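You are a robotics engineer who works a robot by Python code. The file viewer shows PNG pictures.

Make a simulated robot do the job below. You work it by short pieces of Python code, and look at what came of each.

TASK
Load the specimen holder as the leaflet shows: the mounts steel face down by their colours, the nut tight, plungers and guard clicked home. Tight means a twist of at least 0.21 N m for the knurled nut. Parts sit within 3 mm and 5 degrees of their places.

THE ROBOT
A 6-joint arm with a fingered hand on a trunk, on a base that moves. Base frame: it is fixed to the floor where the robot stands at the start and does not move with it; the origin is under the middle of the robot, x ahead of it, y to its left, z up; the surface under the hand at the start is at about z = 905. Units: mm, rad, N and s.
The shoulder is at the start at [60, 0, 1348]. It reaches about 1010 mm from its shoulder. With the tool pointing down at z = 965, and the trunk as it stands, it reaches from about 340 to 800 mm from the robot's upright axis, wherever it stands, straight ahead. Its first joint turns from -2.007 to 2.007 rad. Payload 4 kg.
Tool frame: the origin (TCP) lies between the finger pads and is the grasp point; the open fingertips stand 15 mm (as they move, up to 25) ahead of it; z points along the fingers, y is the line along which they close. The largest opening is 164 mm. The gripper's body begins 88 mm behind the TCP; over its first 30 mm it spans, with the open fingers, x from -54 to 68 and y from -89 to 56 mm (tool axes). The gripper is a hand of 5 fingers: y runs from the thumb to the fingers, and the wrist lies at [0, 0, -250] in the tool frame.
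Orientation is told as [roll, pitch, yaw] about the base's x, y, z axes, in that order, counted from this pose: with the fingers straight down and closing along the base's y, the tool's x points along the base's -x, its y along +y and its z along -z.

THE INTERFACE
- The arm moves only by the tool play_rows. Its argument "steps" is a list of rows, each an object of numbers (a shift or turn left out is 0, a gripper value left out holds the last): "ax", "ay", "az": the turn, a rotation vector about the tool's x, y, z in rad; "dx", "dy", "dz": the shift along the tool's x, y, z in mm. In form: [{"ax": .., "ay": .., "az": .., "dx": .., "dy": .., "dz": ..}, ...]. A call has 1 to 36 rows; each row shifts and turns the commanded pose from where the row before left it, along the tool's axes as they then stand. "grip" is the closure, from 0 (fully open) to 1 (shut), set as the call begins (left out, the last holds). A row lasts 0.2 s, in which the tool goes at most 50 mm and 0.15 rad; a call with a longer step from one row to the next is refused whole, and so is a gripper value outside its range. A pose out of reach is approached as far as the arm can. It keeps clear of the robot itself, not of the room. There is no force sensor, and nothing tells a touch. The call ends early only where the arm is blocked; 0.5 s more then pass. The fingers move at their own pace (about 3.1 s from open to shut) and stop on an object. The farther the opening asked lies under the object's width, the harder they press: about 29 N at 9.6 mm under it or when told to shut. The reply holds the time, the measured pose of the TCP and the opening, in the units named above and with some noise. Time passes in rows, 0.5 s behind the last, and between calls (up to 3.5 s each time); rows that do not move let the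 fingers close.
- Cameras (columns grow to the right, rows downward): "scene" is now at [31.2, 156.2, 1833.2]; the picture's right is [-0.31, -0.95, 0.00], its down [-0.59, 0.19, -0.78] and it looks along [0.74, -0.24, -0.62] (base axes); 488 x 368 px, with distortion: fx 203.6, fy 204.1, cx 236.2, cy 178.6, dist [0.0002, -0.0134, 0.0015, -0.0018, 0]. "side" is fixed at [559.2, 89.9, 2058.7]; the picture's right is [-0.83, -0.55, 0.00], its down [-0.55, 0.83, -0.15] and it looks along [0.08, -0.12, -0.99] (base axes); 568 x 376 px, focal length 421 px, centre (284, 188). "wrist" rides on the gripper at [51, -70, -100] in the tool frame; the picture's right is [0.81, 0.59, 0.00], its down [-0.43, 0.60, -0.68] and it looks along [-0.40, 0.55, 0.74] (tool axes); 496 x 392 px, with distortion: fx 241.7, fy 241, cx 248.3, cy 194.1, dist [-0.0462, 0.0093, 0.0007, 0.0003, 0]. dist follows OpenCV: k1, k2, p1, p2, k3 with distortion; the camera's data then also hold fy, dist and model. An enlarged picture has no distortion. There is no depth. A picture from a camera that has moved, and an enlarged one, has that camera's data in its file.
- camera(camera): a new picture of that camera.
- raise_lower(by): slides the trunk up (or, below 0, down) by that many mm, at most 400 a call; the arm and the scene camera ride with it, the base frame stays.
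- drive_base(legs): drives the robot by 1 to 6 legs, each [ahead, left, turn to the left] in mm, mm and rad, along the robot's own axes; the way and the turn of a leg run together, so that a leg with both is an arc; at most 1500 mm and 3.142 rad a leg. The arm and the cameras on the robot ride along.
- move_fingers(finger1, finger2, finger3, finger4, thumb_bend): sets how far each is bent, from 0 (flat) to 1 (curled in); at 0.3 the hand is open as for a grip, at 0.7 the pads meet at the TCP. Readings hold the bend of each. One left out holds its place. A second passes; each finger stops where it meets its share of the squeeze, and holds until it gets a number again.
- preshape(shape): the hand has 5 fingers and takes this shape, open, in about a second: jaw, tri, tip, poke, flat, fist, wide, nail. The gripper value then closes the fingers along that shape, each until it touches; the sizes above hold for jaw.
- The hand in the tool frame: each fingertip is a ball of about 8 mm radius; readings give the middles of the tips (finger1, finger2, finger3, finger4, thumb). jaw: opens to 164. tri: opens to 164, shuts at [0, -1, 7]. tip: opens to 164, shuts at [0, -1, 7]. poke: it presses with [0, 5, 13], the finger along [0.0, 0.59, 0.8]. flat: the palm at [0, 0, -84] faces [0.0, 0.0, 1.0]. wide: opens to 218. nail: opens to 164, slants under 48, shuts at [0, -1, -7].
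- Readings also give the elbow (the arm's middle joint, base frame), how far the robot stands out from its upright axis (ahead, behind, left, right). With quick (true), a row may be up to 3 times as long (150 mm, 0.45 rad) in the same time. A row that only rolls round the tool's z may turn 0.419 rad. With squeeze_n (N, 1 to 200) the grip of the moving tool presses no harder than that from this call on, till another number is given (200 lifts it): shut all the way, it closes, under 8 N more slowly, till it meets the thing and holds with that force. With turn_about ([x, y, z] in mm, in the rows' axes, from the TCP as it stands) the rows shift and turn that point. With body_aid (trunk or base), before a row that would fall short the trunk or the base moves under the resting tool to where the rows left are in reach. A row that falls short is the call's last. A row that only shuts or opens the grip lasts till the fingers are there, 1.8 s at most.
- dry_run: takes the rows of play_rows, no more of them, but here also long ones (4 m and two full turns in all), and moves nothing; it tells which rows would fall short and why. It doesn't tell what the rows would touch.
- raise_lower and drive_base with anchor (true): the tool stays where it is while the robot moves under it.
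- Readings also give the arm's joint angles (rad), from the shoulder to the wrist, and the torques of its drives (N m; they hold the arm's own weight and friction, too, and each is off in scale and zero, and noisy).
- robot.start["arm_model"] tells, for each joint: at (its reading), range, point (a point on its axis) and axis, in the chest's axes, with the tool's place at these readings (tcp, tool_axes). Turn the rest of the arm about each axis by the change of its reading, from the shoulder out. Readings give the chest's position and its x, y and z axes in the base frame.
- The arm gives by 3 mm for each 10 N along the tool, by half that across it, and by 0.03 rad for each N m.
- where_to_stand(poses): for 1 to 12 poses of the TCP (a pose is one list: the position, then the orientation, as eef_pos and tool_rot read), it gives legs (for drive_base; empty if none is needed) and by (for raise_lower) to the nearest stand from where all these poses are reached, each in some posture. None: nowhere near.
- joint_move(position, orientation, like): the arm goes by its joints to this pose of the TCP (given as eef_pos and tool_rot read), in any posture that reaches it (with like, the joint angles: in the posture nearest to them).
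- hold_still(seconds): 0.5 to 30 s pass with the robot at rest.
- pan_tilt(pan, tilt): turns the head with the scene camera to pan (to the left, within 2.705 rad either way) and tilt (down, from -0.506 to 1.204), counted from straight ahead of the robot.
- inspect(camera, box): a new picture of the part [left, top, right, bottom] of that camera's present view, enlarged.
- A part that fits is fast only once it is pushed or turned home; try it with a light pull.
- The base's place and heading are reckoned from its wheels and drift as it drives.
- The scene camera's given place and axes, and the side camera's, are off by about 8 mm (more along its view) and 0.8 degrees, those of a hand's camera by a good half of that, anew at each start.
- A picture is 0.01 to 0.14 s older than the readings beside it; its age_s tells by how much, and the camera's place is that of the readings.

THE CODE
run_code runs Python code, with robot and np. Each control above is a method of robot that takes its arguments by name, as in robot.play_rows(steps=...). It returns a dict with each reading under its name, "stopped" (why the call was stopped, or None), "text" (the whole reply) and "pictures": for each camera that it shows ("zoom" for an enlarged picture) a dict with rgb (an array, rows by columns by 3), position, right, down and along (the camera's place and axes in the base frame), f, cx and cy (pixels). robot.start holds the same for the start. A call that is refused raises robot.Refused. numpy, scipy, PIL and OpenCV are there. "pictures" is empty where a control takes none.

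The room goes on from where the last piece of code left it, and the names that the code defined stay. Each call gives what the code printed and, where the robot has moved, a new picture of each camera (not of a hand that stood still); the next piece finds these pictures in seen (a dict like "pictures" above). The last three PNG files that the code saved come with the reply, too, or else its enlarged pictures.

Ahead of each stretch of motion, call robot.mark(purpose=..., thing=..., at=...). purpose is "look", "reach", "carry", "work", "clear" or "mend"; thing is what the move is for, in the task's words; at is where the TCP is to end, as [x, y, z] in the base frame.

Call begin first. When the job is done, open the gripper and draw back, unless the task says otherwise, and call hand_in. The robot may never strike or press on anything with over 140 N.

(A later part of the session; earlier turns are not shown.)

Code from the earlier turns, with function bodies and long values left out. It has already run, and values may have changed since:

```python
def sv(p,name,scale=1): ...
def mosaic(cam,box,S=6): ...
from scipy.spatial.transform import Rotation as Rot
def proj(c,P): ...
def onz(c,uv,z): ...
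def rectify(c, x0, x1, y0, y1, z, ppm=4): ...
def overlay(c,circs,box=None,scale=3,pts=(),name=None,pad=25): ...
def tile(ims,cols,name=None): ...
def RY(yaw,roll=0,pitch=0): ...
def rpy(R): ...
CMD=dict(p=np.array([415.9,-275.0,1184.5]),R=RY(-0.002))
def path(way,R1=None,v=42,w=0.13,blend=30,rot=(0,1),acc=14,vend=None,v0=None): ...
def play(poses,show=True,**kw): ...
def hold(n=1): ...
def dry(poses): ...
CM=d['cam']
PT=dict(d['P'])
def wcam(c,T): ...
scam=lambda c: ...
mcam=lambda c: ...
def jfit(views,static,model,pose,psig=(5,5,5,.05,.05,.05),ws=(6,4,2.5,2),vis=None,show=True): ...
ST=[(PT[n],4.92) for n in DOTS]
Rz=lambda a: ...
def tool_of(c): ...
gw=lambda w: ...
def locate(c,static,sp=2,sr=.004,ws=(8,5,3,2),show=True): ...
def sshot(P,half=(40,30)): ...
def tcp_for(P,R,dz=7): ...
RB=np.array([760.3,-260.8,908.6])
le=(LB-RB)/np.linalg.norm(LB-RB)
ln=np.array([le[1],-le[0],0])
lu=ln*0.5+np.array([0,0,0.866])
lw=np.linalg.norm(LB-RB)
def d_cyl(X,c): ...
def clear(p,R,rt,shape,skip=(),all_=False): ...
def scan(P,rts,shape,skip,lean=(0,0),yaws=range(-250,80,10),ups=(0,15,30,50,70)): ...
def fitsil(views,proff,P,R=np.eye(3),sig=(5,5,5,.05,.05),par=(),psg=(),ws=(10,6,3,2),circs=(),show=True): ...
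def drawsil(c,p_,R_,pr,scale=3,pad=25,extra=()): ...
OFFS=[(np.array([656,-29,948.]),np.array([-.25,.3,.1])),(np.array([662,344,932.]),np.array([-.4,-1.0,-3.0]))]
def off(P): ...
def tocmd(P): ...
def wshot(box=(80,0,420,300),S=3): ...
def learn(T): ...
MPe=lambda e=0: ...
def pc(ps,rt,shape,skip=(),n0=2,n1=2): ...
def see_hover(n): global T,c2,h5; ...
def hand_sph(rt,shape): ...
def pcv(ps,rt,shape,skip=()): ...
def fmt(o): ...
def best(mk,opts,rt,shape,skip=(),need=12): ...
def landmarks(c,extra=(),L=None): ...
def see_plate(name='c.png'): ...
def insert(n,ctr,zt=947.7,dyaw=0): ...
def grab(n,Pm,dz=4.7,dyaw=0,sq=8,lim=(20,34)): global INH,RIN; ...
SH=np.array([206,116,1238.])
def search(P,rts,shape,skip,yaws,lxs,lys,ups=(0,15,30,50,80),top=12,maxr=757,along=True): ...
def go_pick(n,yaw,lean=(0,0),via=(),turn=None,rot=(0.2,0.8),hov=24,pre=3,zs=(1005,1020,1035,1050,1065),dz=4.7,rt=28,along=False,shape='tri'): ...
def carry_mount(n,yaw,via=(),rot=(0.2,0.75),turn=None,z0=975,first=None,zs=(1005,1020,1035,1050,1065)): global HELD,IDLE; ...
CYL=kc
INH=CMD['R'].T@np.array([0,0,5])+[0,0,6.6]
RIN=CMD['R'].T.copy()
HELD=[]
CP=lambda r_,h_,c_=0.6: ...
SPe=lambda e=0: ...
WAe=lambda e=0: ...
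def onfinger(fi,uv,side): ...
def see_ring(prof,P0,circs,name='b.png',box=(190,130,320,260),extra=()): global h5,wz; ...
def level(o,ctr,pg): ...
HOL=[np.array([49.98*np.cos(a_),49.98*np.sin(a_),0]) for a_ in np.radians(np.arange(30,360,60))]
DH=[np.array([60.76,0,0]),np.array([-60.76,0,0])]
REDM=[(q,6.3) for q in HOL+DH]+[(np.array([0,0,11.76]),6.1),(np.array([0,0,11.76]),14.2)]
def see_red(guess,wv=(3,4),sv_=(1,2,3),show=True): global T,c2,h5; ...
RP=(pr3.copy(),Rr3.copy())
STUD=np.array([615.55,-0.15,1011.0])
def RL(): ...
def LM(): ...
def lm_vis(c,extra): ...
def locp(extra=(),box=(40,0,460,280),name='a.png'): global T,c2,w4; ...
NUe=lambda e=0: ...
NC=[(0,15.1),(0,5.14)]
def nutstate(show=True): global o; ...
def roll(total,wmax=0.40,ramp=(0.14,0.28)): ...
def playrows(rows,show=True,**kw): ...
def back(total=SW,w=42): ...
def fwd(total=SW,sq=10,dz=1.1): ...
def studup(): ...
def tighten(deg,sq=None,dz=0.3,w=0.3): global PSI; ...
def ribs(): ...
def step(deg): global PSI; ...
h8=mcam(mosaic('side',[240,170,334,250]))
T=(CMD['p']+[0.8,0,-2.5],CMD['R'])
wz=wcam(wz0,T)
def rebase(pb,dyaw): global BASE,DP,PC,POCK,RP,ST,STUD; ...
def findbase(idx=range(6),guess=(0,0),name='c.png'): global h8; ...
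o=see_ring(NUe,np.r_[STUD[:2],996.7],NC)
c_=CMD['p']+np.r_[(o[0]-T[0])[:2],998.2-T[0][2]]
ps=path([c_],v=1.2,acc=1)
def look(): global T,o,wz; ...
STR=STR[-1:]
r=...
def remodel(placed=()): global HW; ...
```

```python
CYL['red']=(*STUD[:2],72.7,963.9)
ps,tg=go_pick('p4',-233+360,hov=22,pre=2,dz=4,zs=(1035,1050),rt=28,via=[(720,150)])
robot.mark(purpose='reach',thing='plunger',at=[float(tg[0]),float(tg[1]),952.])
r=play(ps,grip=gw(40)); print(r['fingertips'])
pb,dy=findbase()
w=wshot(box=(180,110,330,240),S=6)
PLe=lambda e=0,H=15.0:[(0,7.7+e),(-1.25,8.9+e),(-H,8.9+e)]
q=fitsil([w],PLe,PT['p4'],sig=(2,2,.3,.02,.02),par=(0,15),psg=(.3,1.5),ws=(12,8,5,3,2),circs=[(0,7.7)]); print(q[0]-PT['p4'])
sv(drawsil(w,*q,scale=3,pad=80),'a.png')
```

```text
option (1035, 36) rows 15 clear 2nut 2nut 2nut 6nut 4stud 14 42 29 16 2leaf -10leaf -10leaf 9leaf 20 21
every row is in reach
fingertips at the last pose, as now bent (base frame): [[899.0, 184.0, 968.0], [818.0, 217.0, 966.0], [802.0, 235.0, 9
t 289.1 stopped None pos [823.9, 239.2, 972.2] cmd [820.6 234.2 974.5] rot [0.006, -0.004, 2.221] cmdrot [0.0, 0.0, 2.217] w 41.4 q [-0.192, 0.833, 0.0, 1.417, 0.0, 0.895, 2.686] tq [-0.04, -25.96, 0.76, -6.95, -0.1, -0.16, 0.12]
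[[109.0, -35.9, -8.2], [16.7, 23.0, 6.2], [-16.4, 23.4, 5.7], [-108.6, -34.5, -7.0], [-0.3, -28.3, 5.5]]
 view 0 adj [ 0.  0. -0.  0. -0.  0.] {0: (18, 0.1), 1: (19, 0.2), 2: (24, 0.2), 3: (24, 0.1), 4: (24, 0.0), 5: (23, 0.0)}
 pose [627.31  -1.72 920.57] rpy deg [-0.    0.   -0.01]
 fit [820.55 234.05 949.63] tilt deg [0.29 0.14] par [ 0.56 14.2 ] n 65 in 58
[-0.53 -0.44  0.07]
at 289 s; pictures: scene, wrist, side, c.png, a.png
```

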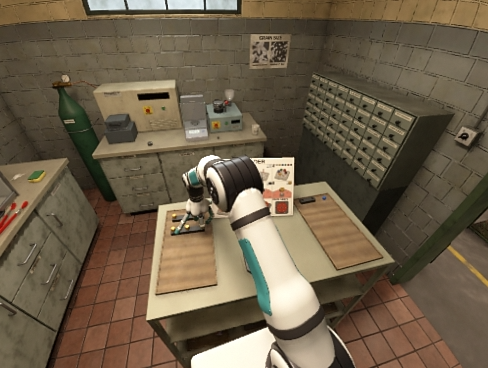

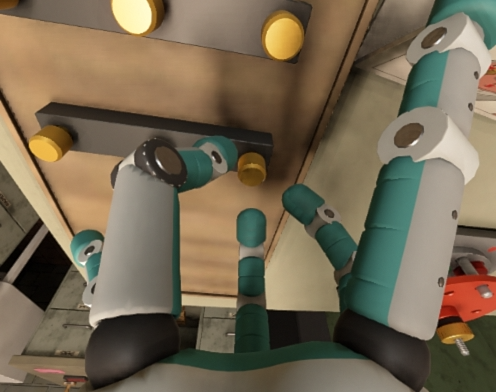

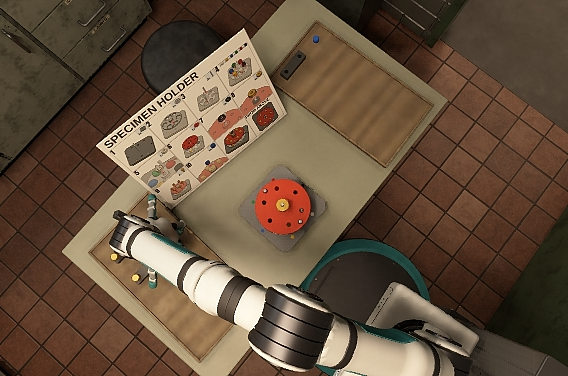

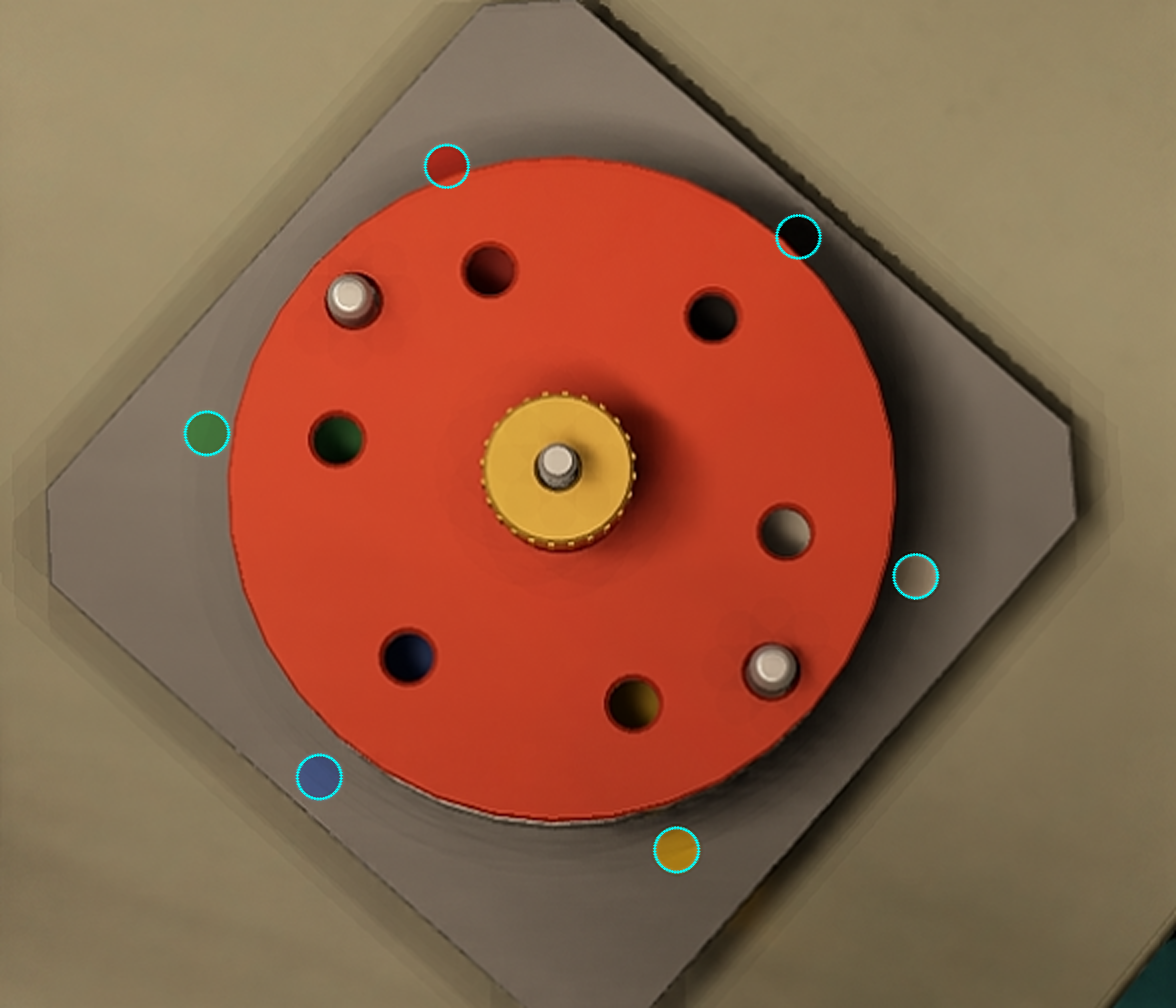

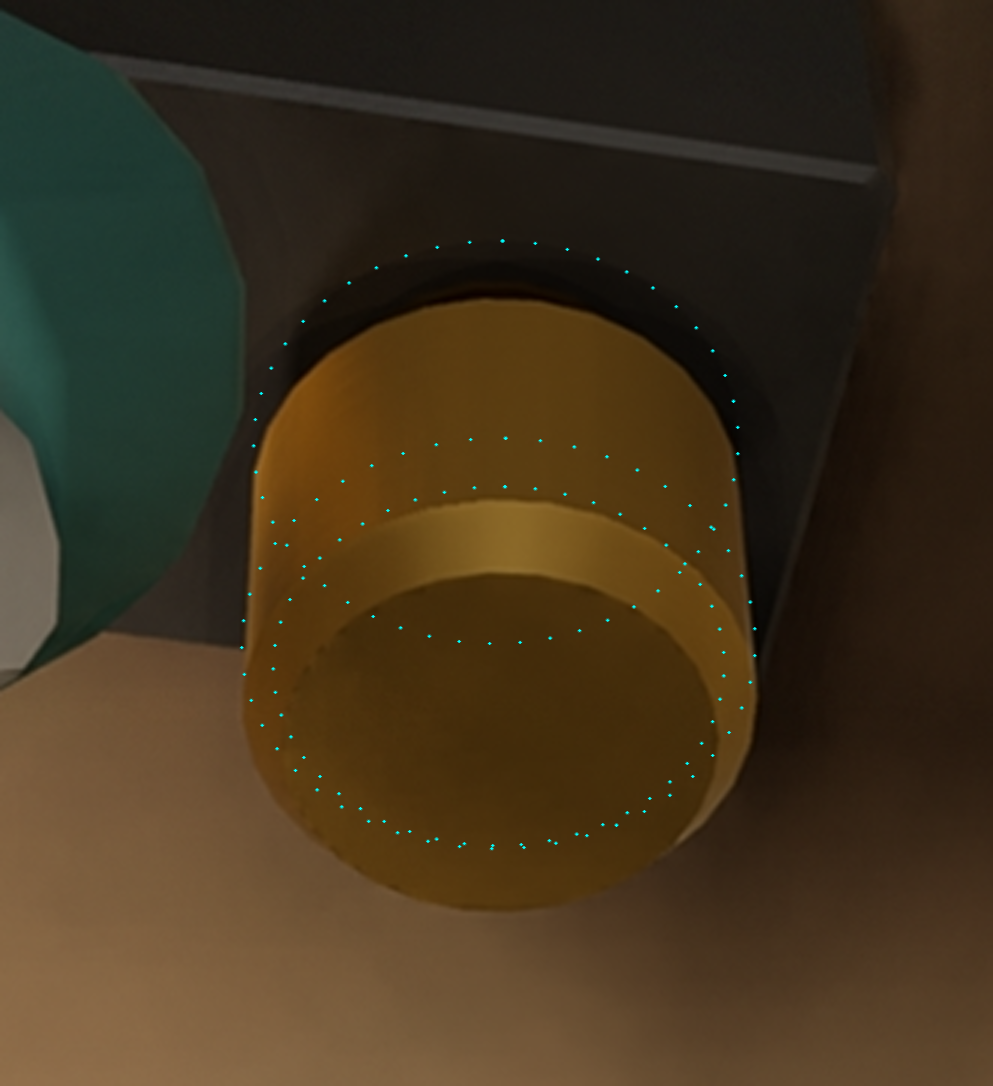

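```python
h=mcam(mosaic('side',[70,5,330,245],S=4))
u0=[RB+le*a_+lu*b_ for a_,b_ in ((lw,297),(0,297),(0,0),(lw,0))]
overlay(h,[np.r_[0,0,900,1]],box=[0,0,3000,3000],scale=1.3,pts=u0,name='a.png'); print(u0,RB,le,lu,ln,lw)
s_=scam(mosaic('scene',[170,140,330,250],S=6))
overlay(s_,[np.r_[0,0,900,1]],box=[0,0,3000,3000],scale=1.4,pts=u0,name='b.png')
ww=wshot(box=(300,0,496,392),S=3); overlay(ww,[np.r_[0,0,900,1]],box=[0,0,3000,3000],scale=1,pts=u0[3:],name='c.png')
```

```text
[array([ 943.28,  144.6 , 1165.8 ]), array([ 908.28, -273.2 , 1165.8 ]), array([ 760.3, -260.8,  908.6]), array([795.3, 157. , 908.6])] [ 760.3 -260.8  908.6] [0.08 1.   0.  ] [ 0.5  -0.04  0.87] [ 1.   -0.08  0.  ] 419.26344939667706
at 289 s; pictures: a.png, b.png, c.png
```

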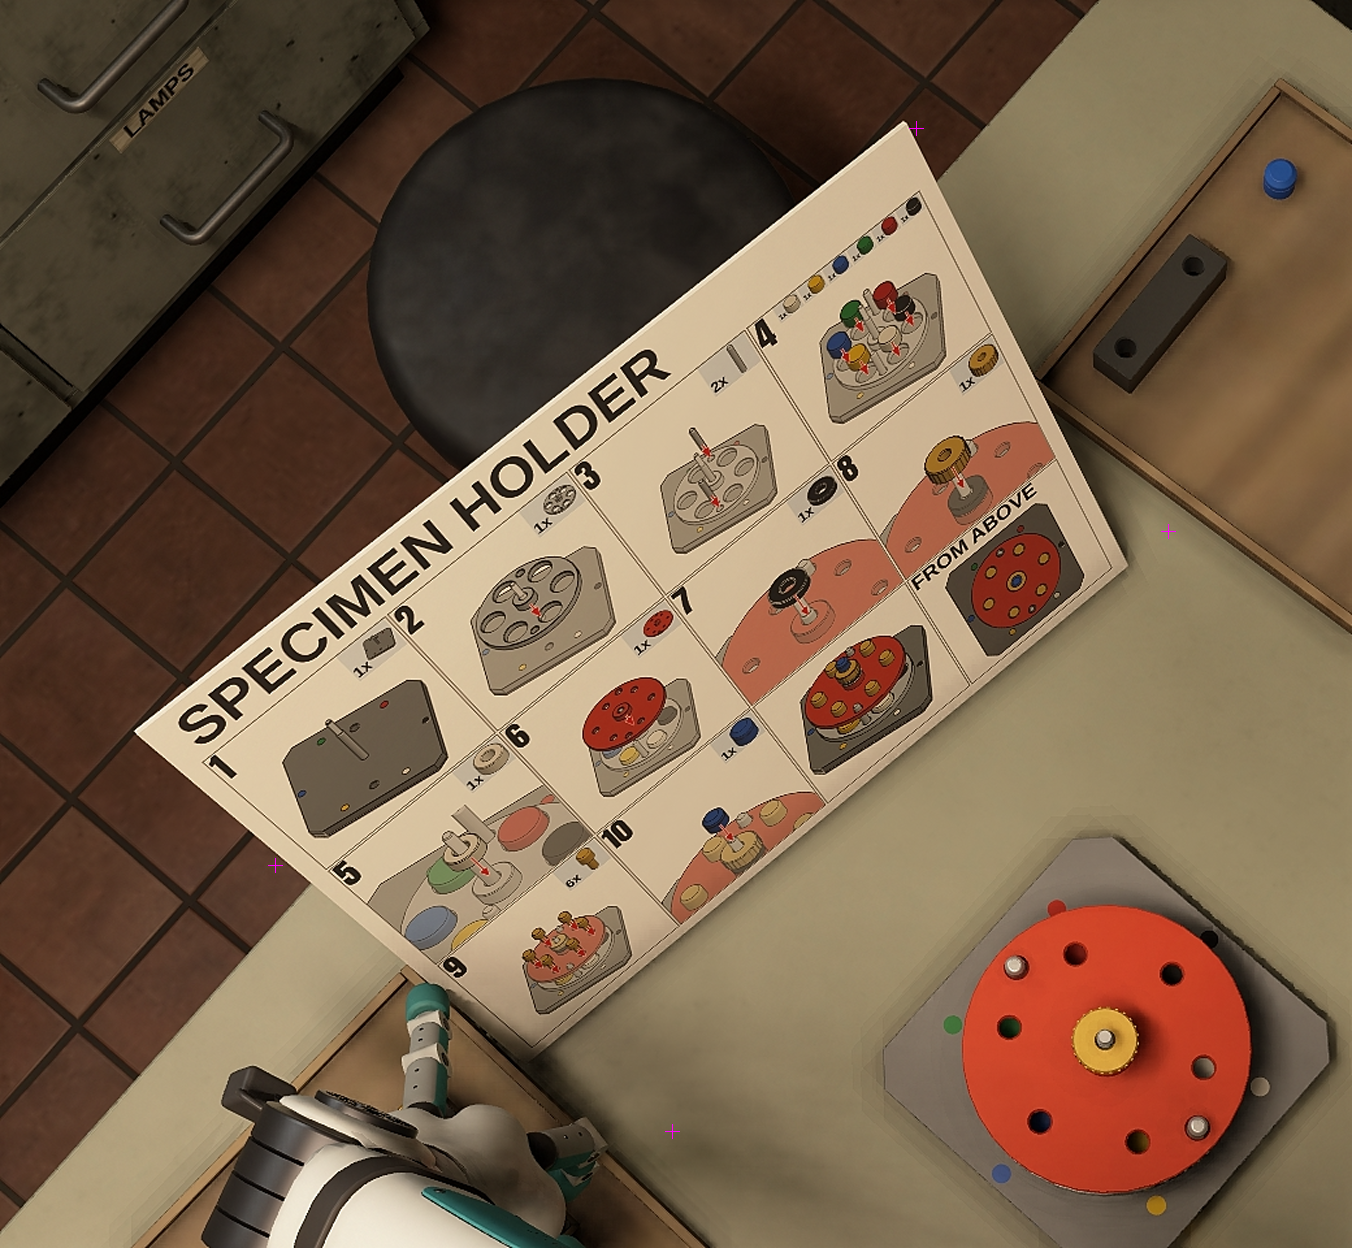

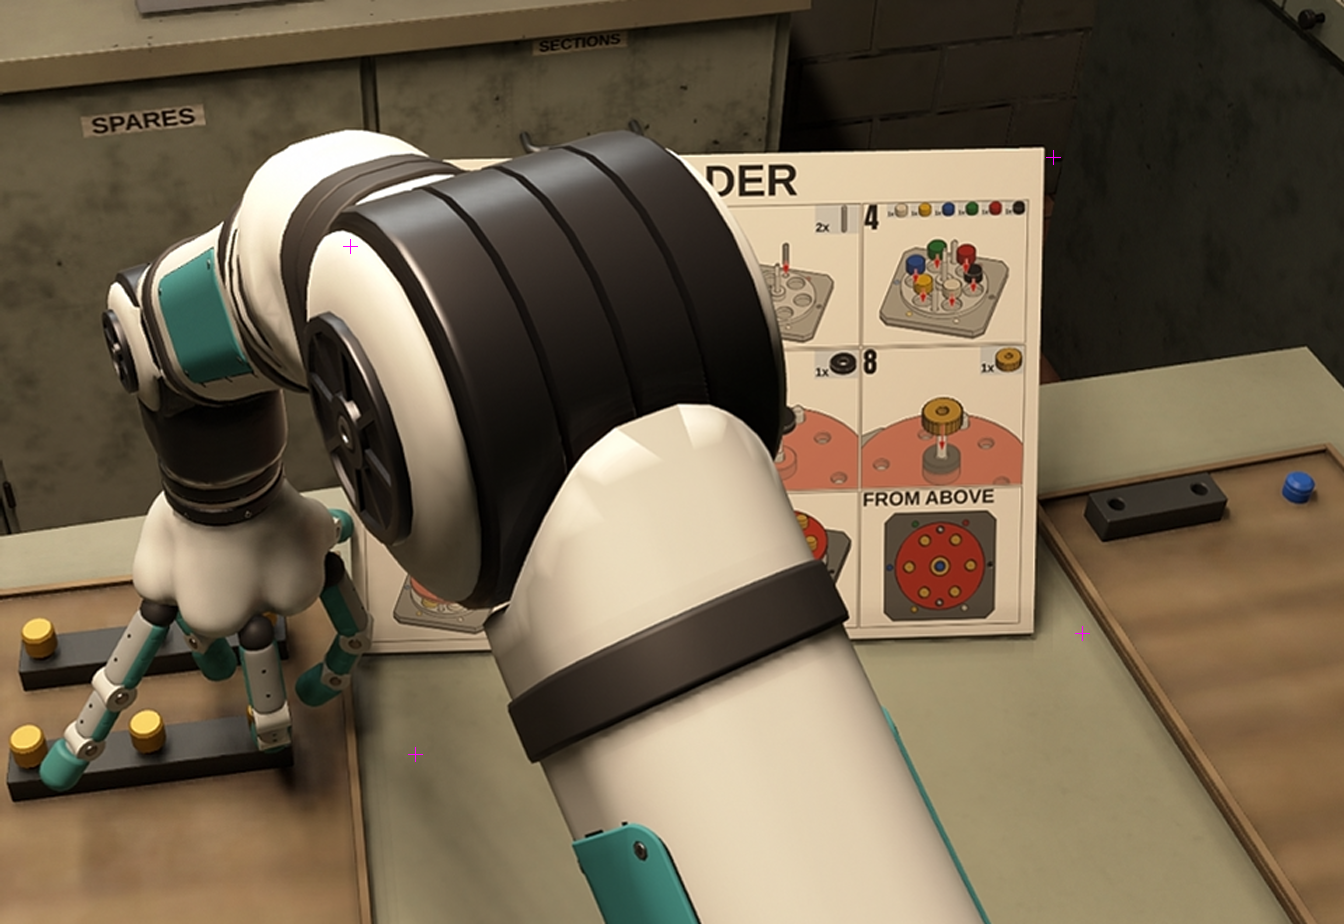

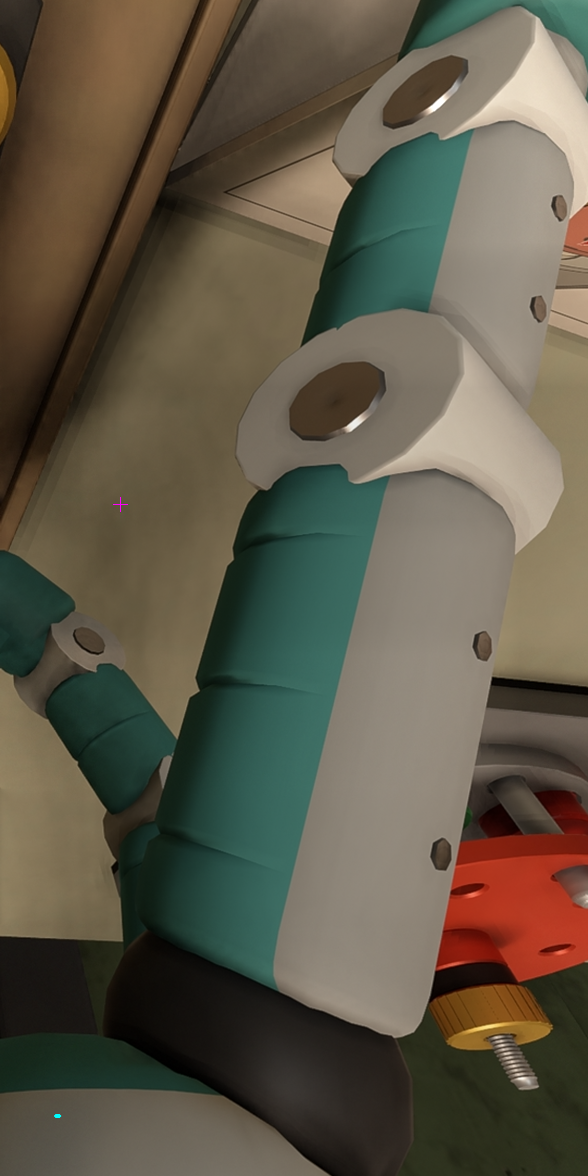

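```python
px=np.array([[134,731],[906,122],[1128,569],[534,1057]])/1.3
U1=[onz(h,px[i],z) for i,z in enumerate((1165.8,1165.8,908.6,908.6))]
for a_,b_ in zip(u0,U1): print(a_,b_,(b_-a_).round(1))
print('widths',np.linalg.norm(U1[0]-U1[1]),np.linalg.norm(U1[2]-U1[3]),'side',np.linalg.norm(U1[0]-U1[3]),np.linalg.norm(U1[1]-U1[2]))
ang=lambda d: np.degrees(np.arctan2(d[1],d[0]))
print('turn',ang(U1[3]-U1[2])-ang(u0[3]-u0[2]),ang(U1[0]-U1[1])-ang(u0[0]-u0[1]))
print('centre shift',np.mean(U1,0)-np.mean(u0,0),'bottom mid',(U1[2]+U1[3]-u0[2]-u0[3])/2)
# table's back edge
E=[onz(h,np.array(q)/1.3,908.6) for q in ((0,1198),(310,884),(942,176),(1100,0))]; print(E,[round(float(e[:2]@[0.99478,-0.1021]),1) for e in E])
c0=CM['M0']; print(c0['rgb'].shape)
overlay(c0,[np.r_[0,0,900,1]],box=[600,60,1950,1450],scale=.9,pts=u0,name='a.png')
```

```text
[ 943.28  144.6  1165.8 ] [1026.72  131.84 1165.8 ] [ 83.4 -12.8  -0. ]
[ 908.28 -273.2  1165.8 ] [ 913.59 -273.15 1165.8 ] [ 5.3  0.  -0. ]
[ 760.3 -260.8  908.6] [ 766.45 -230.72  908.6 ] [ 6.1 30.1 -0. ]
[795.3 157.  908.6] [878.08 165.91 908.6 ] [82.8  8.9 -0. ]
widths 420.4982270269423 412.0428990464932 side 299.0093606999776 299.339404284294
turn -10.930706353987702 -10.818083175980462
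centre shift [44.42  6.57 -0.  ] bottom mid [44.46 19.49 -0.  ]
[array([1066.28,  381.15,  908.6 ]), array([1032.07,  157.53,  908.6 ]), array([ 980.47, -362.93,  908.6 ]), array([ 966.39, -500.95,  908.6 ])] [1021.8, 1010.6, 1012.4, 1012.5]
(2160, 2340, 3)
at 289 s; pictures: a.png
```

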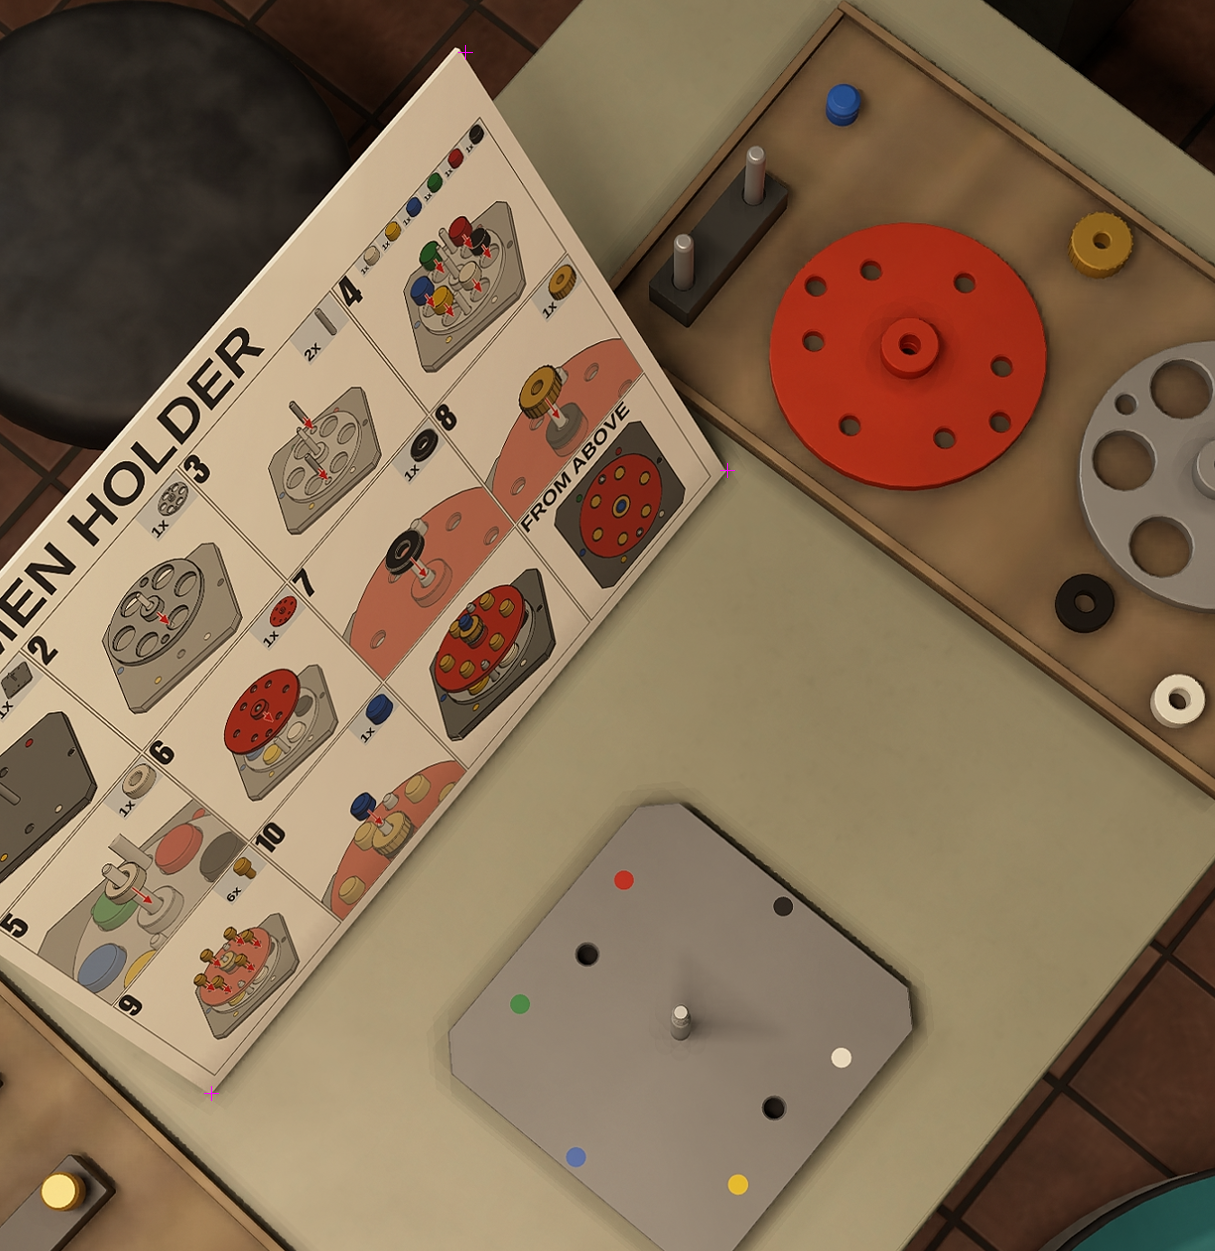

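```python
LEAF0=(RB.copy(),le.copy(),lu.copy(),ln.copy())
def setleaf(rb,dyaw):
    global RB,le,lu,ln
    Q=Rz(np.radians(dyaw)); RB=np.array(rb,float); le,lu,ln=Q@LEAF0[1],Q@LEAF0[2],Q@LEAF0[3]
setleaf([766.45,-230.7,908.6],-10.85); print(RB+le*lw, RB+le*lw+lu*297)
_best=best
def best(mk,opts,rt,shape,skip=(),need=12,floor=3):
    ps=_best(mk,opts,rt,shape,skip,need); o_=pcv(ps,rt,shape,skip)
    assert min(v for v,n in o_ if True)>-3 and min([v for v,n in o_ if n=='leaf']+[99])>floor,'too near: '+fmt(o_)
    return ps
IDLE=[118,104,92]
scan(PT['p4']-[0,0,4],(15,22,28),'tri',('p4',),yaws=range(-245,-205,3),ups=(0,12,25,45,60)); IDLE=[118]
print(clear(CMD['p']+off(CMD['p']),CMD['R'],28,'tri',('p4',),True))
w=wshot(box=(180,110,330,240),S=6)
PLe=lambda e=0,H=15.0,c_=1.5:[(0,9.3+e-c_),(-c_,9.3+e),(-H,9.3+e)]
P0=onz(w,proj(w,PT['p4'])+[0,22],949.5)
q=fitsil([w],PLe,P0,sig=(2,2,.05,1e-3,1e-3),par=(0,15,1.5),psg=(.5,1.5,.5),ws=(12,8,5,3,2),circs=[(0,7.8)]); print(q[0]-PT['p4'])
sv(drawsil(w,*q,scale=3,pad=60),'a.png')
ww=wshot(box=(0,0,330,200),S=4); overlay(ww,[np.r_[PT[p_],7.8] for p_ in('p1','p2','p3','p4','p5','p6')],box=[0,0,3000,3000],scale=1,name='b.png')
```

```text
[879.47 173.04 908.6 ] [1022.47  133.01 1165.8 ]
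  -245:-10leaf -242:-10leaf -239:-10leaf -236:-10leaf -233:-6leaf -230:-0leaf -227:6leaf -224:7 -221:5p1 -218:2p1 -215:-1p1 -212:-4p1 -209:-6p1 -206:-6p1
{'leaf': np.float64(-6.4), 'rack2': np.float64(30.1), 'p5': np.float64(33.0), 'p1': np.float64(46.0)}
 fit [817.19 233.92 949.5 ] tilt deg [-0.   -0.01] par [ 0.47 15.06  1.89] n 104 in 79
[-3.9  -0.56 -0.06]
at 289 s; pictures: a.png, b.png
```

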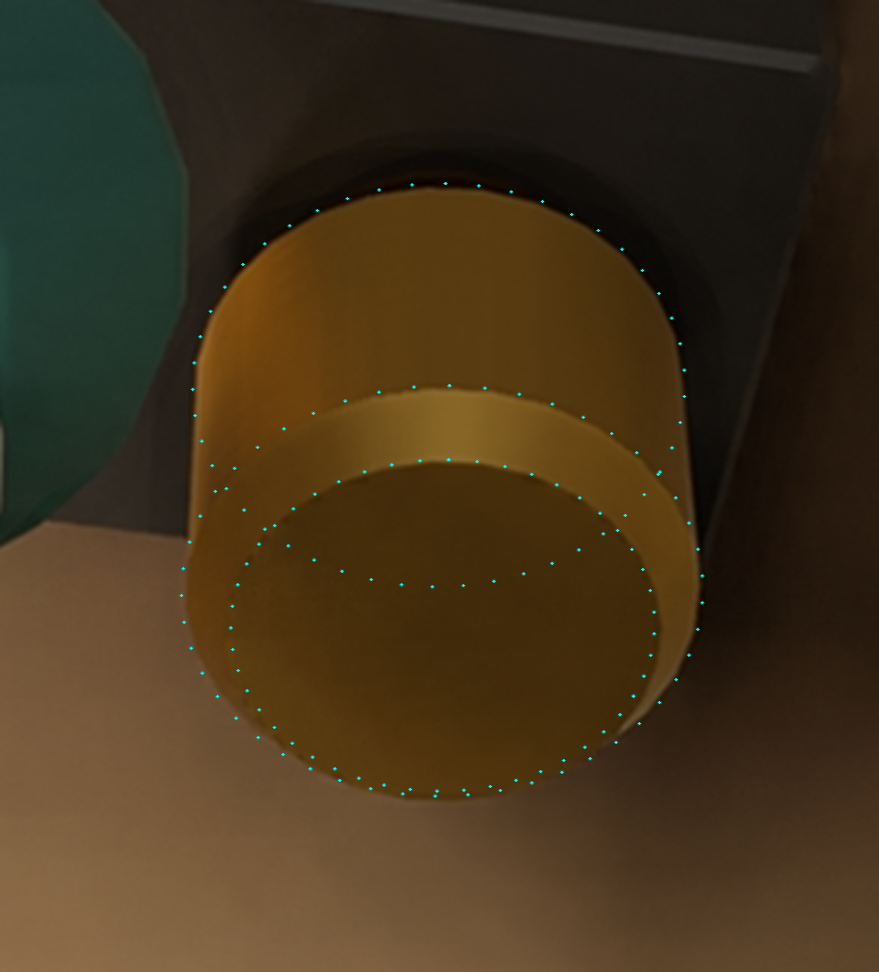

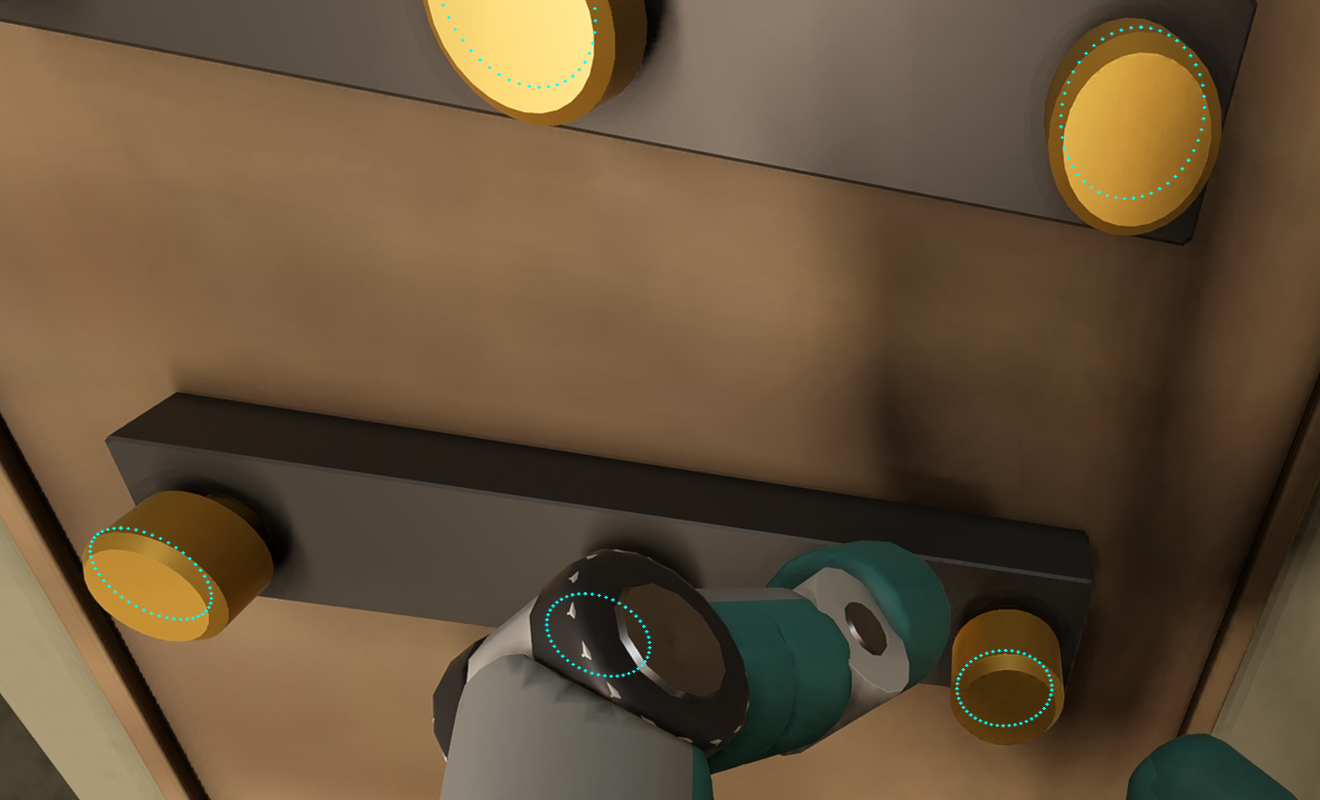

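```python
hh=mcam(mosaic('side',[80,190,270,370],S=4))
A=rectify(hh,480,1000,120,480,916,ppm=2); B=rectify(CM['M0'],480,1000,120,480,916,ppm=2)
A=A[0] if isinstance(A,tuple) else A; B=B[0] if isinstance(B,tuple) else B
sv(np.stack([A.mean(2),B.mean(2),B.mean(2)],-1).astype(np.uint8),'c.png')
c3,cl=locate(ww,[(PT[p_],7.8) for p_ in('p1','p2','p4','p6')],sp=3,sr=.002,ws=(28,18,10,5,3,2)); T=tool_of(c3); print(T[0]-CMD['p'],off(CMD['p']))
overlay(c3,cl,box=[0,0,3000,3000],scale=1,name='b.png')
```

```text
located: shift [ 2.24  0.35 -3.45] turn [-0.09  3.87 -1.17] {0: (30, 0.8), 1: (20, 0.4), 2: (35, 0.9), 3: (35, 0.7)}
[ 2.29  0.7  -3.38] [ 0.44  0.25 -0.3 ]
at 289 s; pictures: c.png, b.png
```

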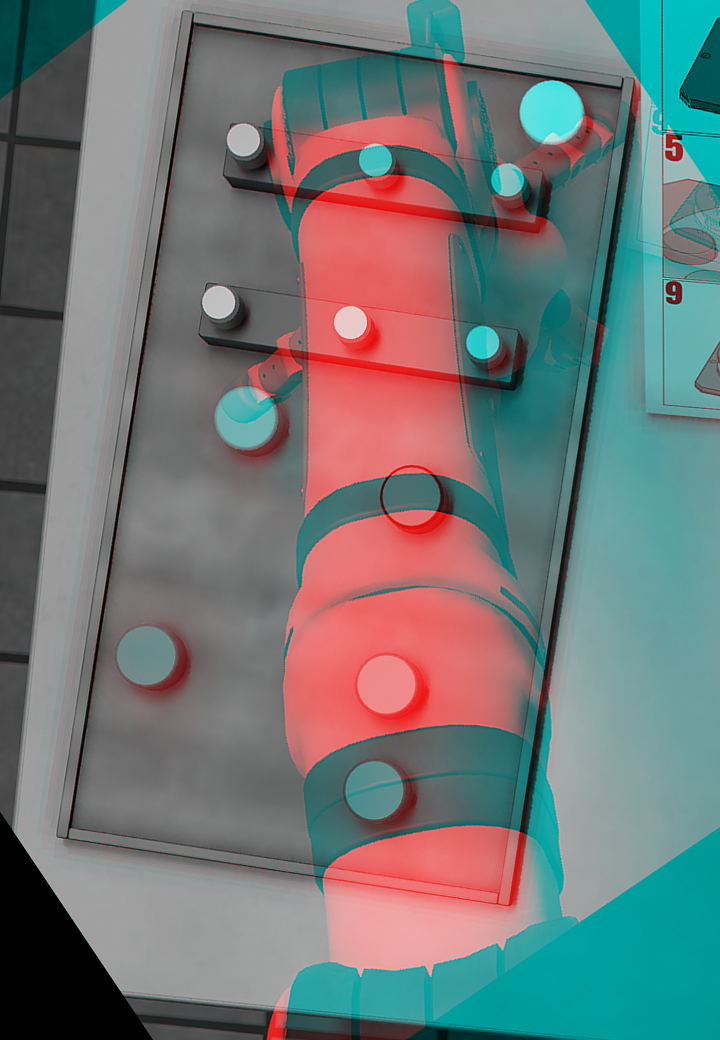

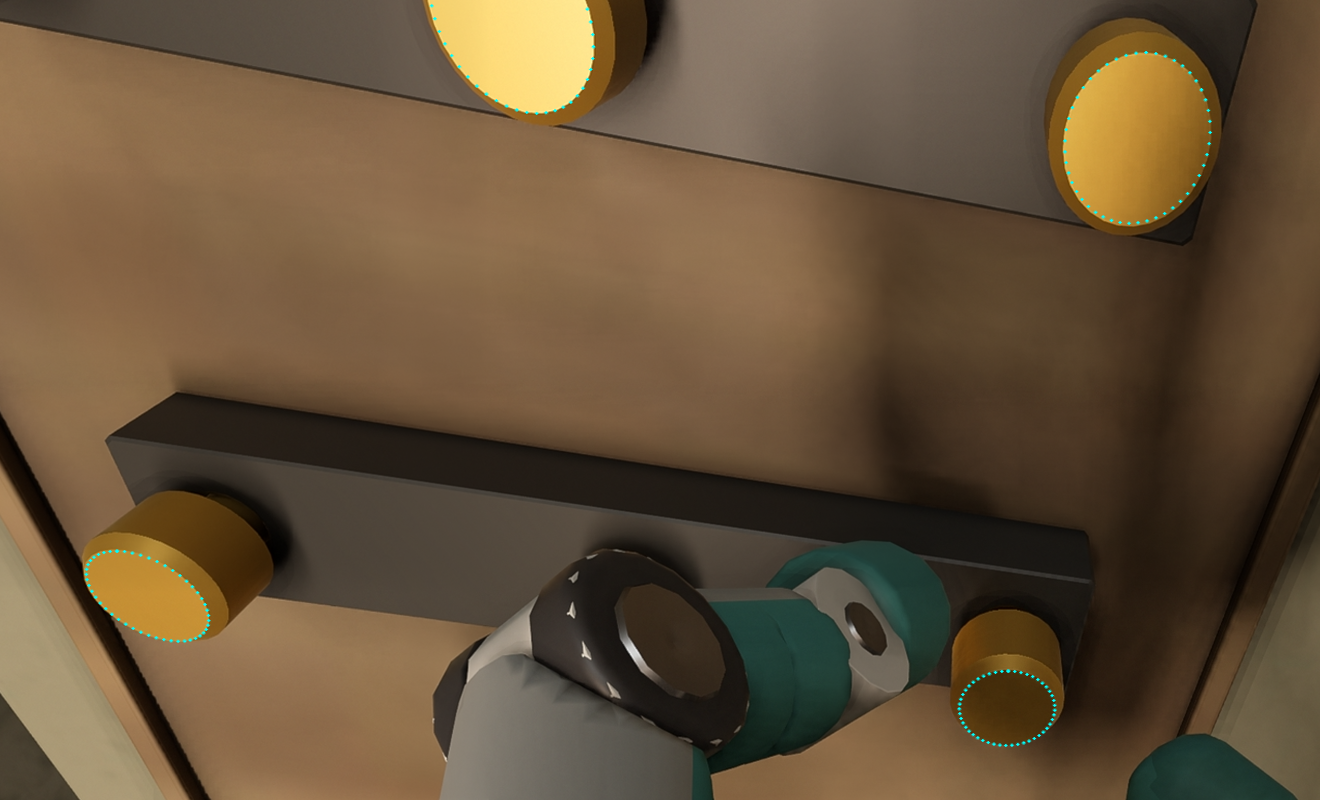

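```python
learn(T)
def off(P):
    w=np.array([1/(np.linalg.norm((q-P)[:2])**2+15**2)**1.5*(1.15**i) for i,(q,_) in enumerate(OFFS)]); return (w@np.array([o for _,o in OFFS]))/w.sum()
print(off(CMD['p']),off(STUD))
PYAW={0:-247.3,1:-187.4,2:-127.4,3:-67.5,4:-7.5,5:52.5}; PDONE=[]
PLe=lambda e=0:[(0,7.75+e),(-1.65,9.35+e),(-14.7,9.35+e)]
def plan_carry(n,i,via=(),rot=(0.25,0.8),zs=(1035,1050,1065)):
    global IDLE,HELD
    Rg=Rz(np.radians(PYAW[i])-rpy(CMD['R'])[2])@CMD['R']; a=CMD['p'].copy()
    tg=tocmd(np.r_[HW[i][:2],964.2+5+37.4]-Rg@INH)
    mk=lambda zt,bl: path([a+[0,0,62]]+[np.r_[v[:2],zt] for v in via]+[np.r_[tg[:2],zt],tg],Rg,v=46,acc=10,blend=bl,rot=rot,w=0.14)
    IDLE=[118,104,92]; CYL.pop(n,None); HELD=[]
    ps=best(mk,[(z,b) for z in zs for b in (30,18)],15.5,'tri',('red',))
    # the stem below the grip
    st=[(p_+off(p_)+R_@(INH+[0,0,33])) for p_,R_ in ps]; print(' stem',' '.join('%.0f'%(min(d_cyl(s[None],c)[0] for c in CYL.values())-5) for s in st))
    IDLE=[118]; t_=dry(ps); assert 'every row' in t_,t_
    return ps,tg
def grab_pl(n,Pm,dyaw=0,dz=4.5,sq=10):
    global INH,RIN
    Rg=Rz(np.radians(dyaw))@CMD['R']; tg=tocmd(tcp_for(Pm-[0,0,dz],Rg,6.6))
    r=play(path([tg+[0,0,13],tg],Rg,v=10,acc=5,blend=6,rot=(0,.5)),show=False,grip=gw(29)); assert r['stopped'] is None,r['stopped']
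    r=play(hold(1),grip=1.0,squeeze_n=sq); print(r['fingertips']); assert r['stopped'] is None and 9<r['grip_width']<22
    INH=CMD['R'].T@np.array([0,0,dz])+[0,0,6.6]; RIN=CMD['R'].T.copy()
# rehearse
sv_=dict(CMD); kc=dict(CYL); CMD['R']=RY(np.radians(-225)); CMD['p']=tocmd(tcp_for(PT['p4']-[0,0,4.5],CMD['R'],6.6)); INH=np.array([0,0,2.1])
try: ps,tg=plan_carry('p4',0,via=[(730,160)],rot=(0.45,0.85))
finally: CMD.update(sv_); CYL=kc
print(len(ps))
```

```text
[ 2.29  0.7  -3.37] [ 0.53  0.39 -0.14]
option (1035, 18) rows 12 clear 9rack2 10leaf 10leaf 12 33 58 77 63 39 26 14 10nut
 stem 51 51 54 83 124 115 76 45 31 27 12 5
12
at 289 s; pictures: scene, wrist, side
```

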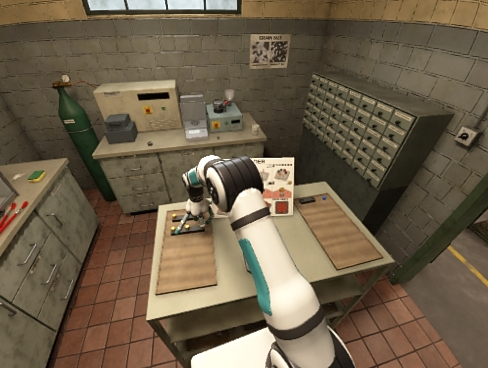

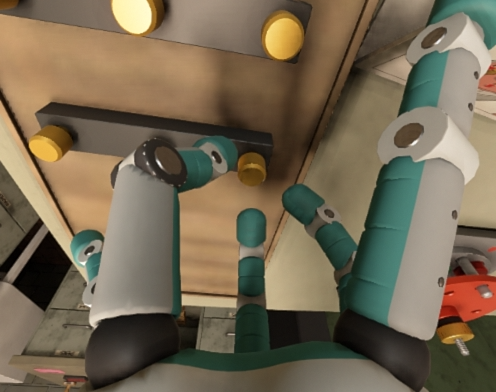

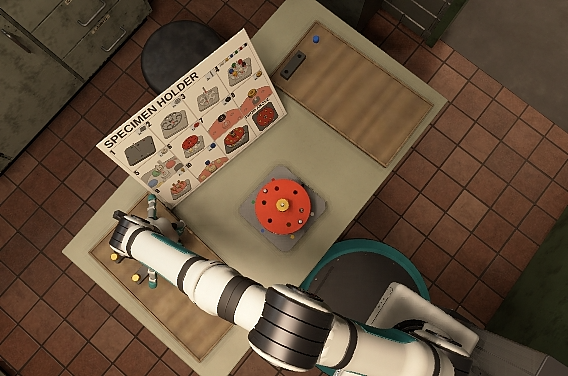

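```python
cs,p_,R_,cl=jfit([(h8,1e-3,1e-5)],[],[(q[0],q[1]-.2) for q in REDM[:6]]+[(np.zeros(3),72.3)],(RP[0]+[1.3,-.5,0],RP[1]),psig=(2,2,.05,.001,.001,.02),ws=(4,2.5,2))
print('was',RP[0],Rot.from_matrix(RP[1]).as_euler('xyz',degrees=True))
RP=(np.r_[p_[:2]-[1.3,-0.5],964.15],Rz(Rot.from_matrix(R_).as_euler('xyz')[2])); remodel(); print(RP[0])
robot.mark(purpose='reach',thing='plunger',at=[821.,234.5,951.6])
grab_pl('p4',PT['p4'],dyaw=8)
ps,tg=plan_carry('p4',0,via=[(730,160)],rot=(0.45,0.85))
robot.mark(purpose='carry',thing='plunger',at=[float(HW[0][0]),float(HW[0][1]),981.])
r=play(ps); assert r['stopped'] is None
locp([np.r_[CMD['p']-[0,0,10],12],np.r_[CMD['p']-[0,0,30],8],np.r_[STUD[:2],990,20]])
wz=wcam(mosaic('wrist',[200,110,310,230],S=6),T); h6=sshot(HW[0]+[0,0,20],half=(40,36)); h5,_=locate(h6,ST+RL()[:6],sp=3,sr=.002,ws=(5,3,2),show=False)
P0=T[0]+T[1]@INH
ex=[np.r_[HW[0],6.3]]+[np.r_[P0-[0,0,z],4.9] for z in (25,37.4)]
tile([drawsil(wz,P0,np.eye(3),PLe(),scale=2,pad=50,extra=ex),drawsil(h5,P0,np.eye(3),PLe(),scale=6,pad=30,extra=ex)],2,'b.png')
```

```text
view 0 adj [ 0. -0. -0.  0. -0.  0.] {0: (23, 0.3), 1: (22, 0.3), 2: (24, 0.2), 3: (21, 0.4), 4: (16, 0.4), 5: (21, 0.2), 6: (120, 0.4)}
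 pose [627.12  -1.71 964.28] rpy deg [-0.15  0.1  -7.9 ]
was [627.14  -1.75 964.27] [-0.15  0.1  -7.41]
[625.82  -1.21 964.15]
t 291.5 stopped None pos [821.6, 235.8, 952.3] cmd [818.8 233.8 955. ] rot [0.003, 0.007, 2.362] cmdrot [0.0, 0.0, 2.356] w 13.0 q [-0.194, 0.859, 0.0, 1.428, -0.007, 0.853, 2.552] tq [-0.7, -25.83, 0.86, -7.1, -0.13, -0.18, 0.11]
[[109.1, -35.1, -7.1], [8.8, 12.2, 6.8], [-8.6, 12.0, 7.9], [-108.3, -35.0, -6.1], [-0.1, -15.3, 7.5]]
option (1035, 18) rows 12 clear 9rack2 10leaf 10leaf 12 33 58 78 63 39 25 13 9nut
 stem 51 51 54 84 124 115 76 44 31 27 12 5
t 294.2 stopped None pos [674.0, 20.5, 1006.4] cmd [ 671.9   18.1 1009.2] rot [0.006, 0.001, 1.971] cmdrot [0.0, 0.0, 1.967] w 13.0 q [0.204, 0.438, 0.0, 2.002, -0.007, 0.703, 2.545] tq [-1.1, -18.75, 0.78, -6.48, -0.16, -0.15, 0.16]
 located: shift [0.94 0.54 1.27] turn [-0.61 -0.77 -0.6 ] {0: (23, 0.5), 1: (19, 0.2), 2: (31, 1.3), 3: (31, 1.4), 4: (36, 0.2), 5: (36, 1.5)}
 tool [ 673.16   18.12 1009.88] cmd [ 671.89   18.13 1009.16] [-0.48  0.86 -0.6 ]
at 294 s; pictures: scene, wrist, side, a.png, b.png
```

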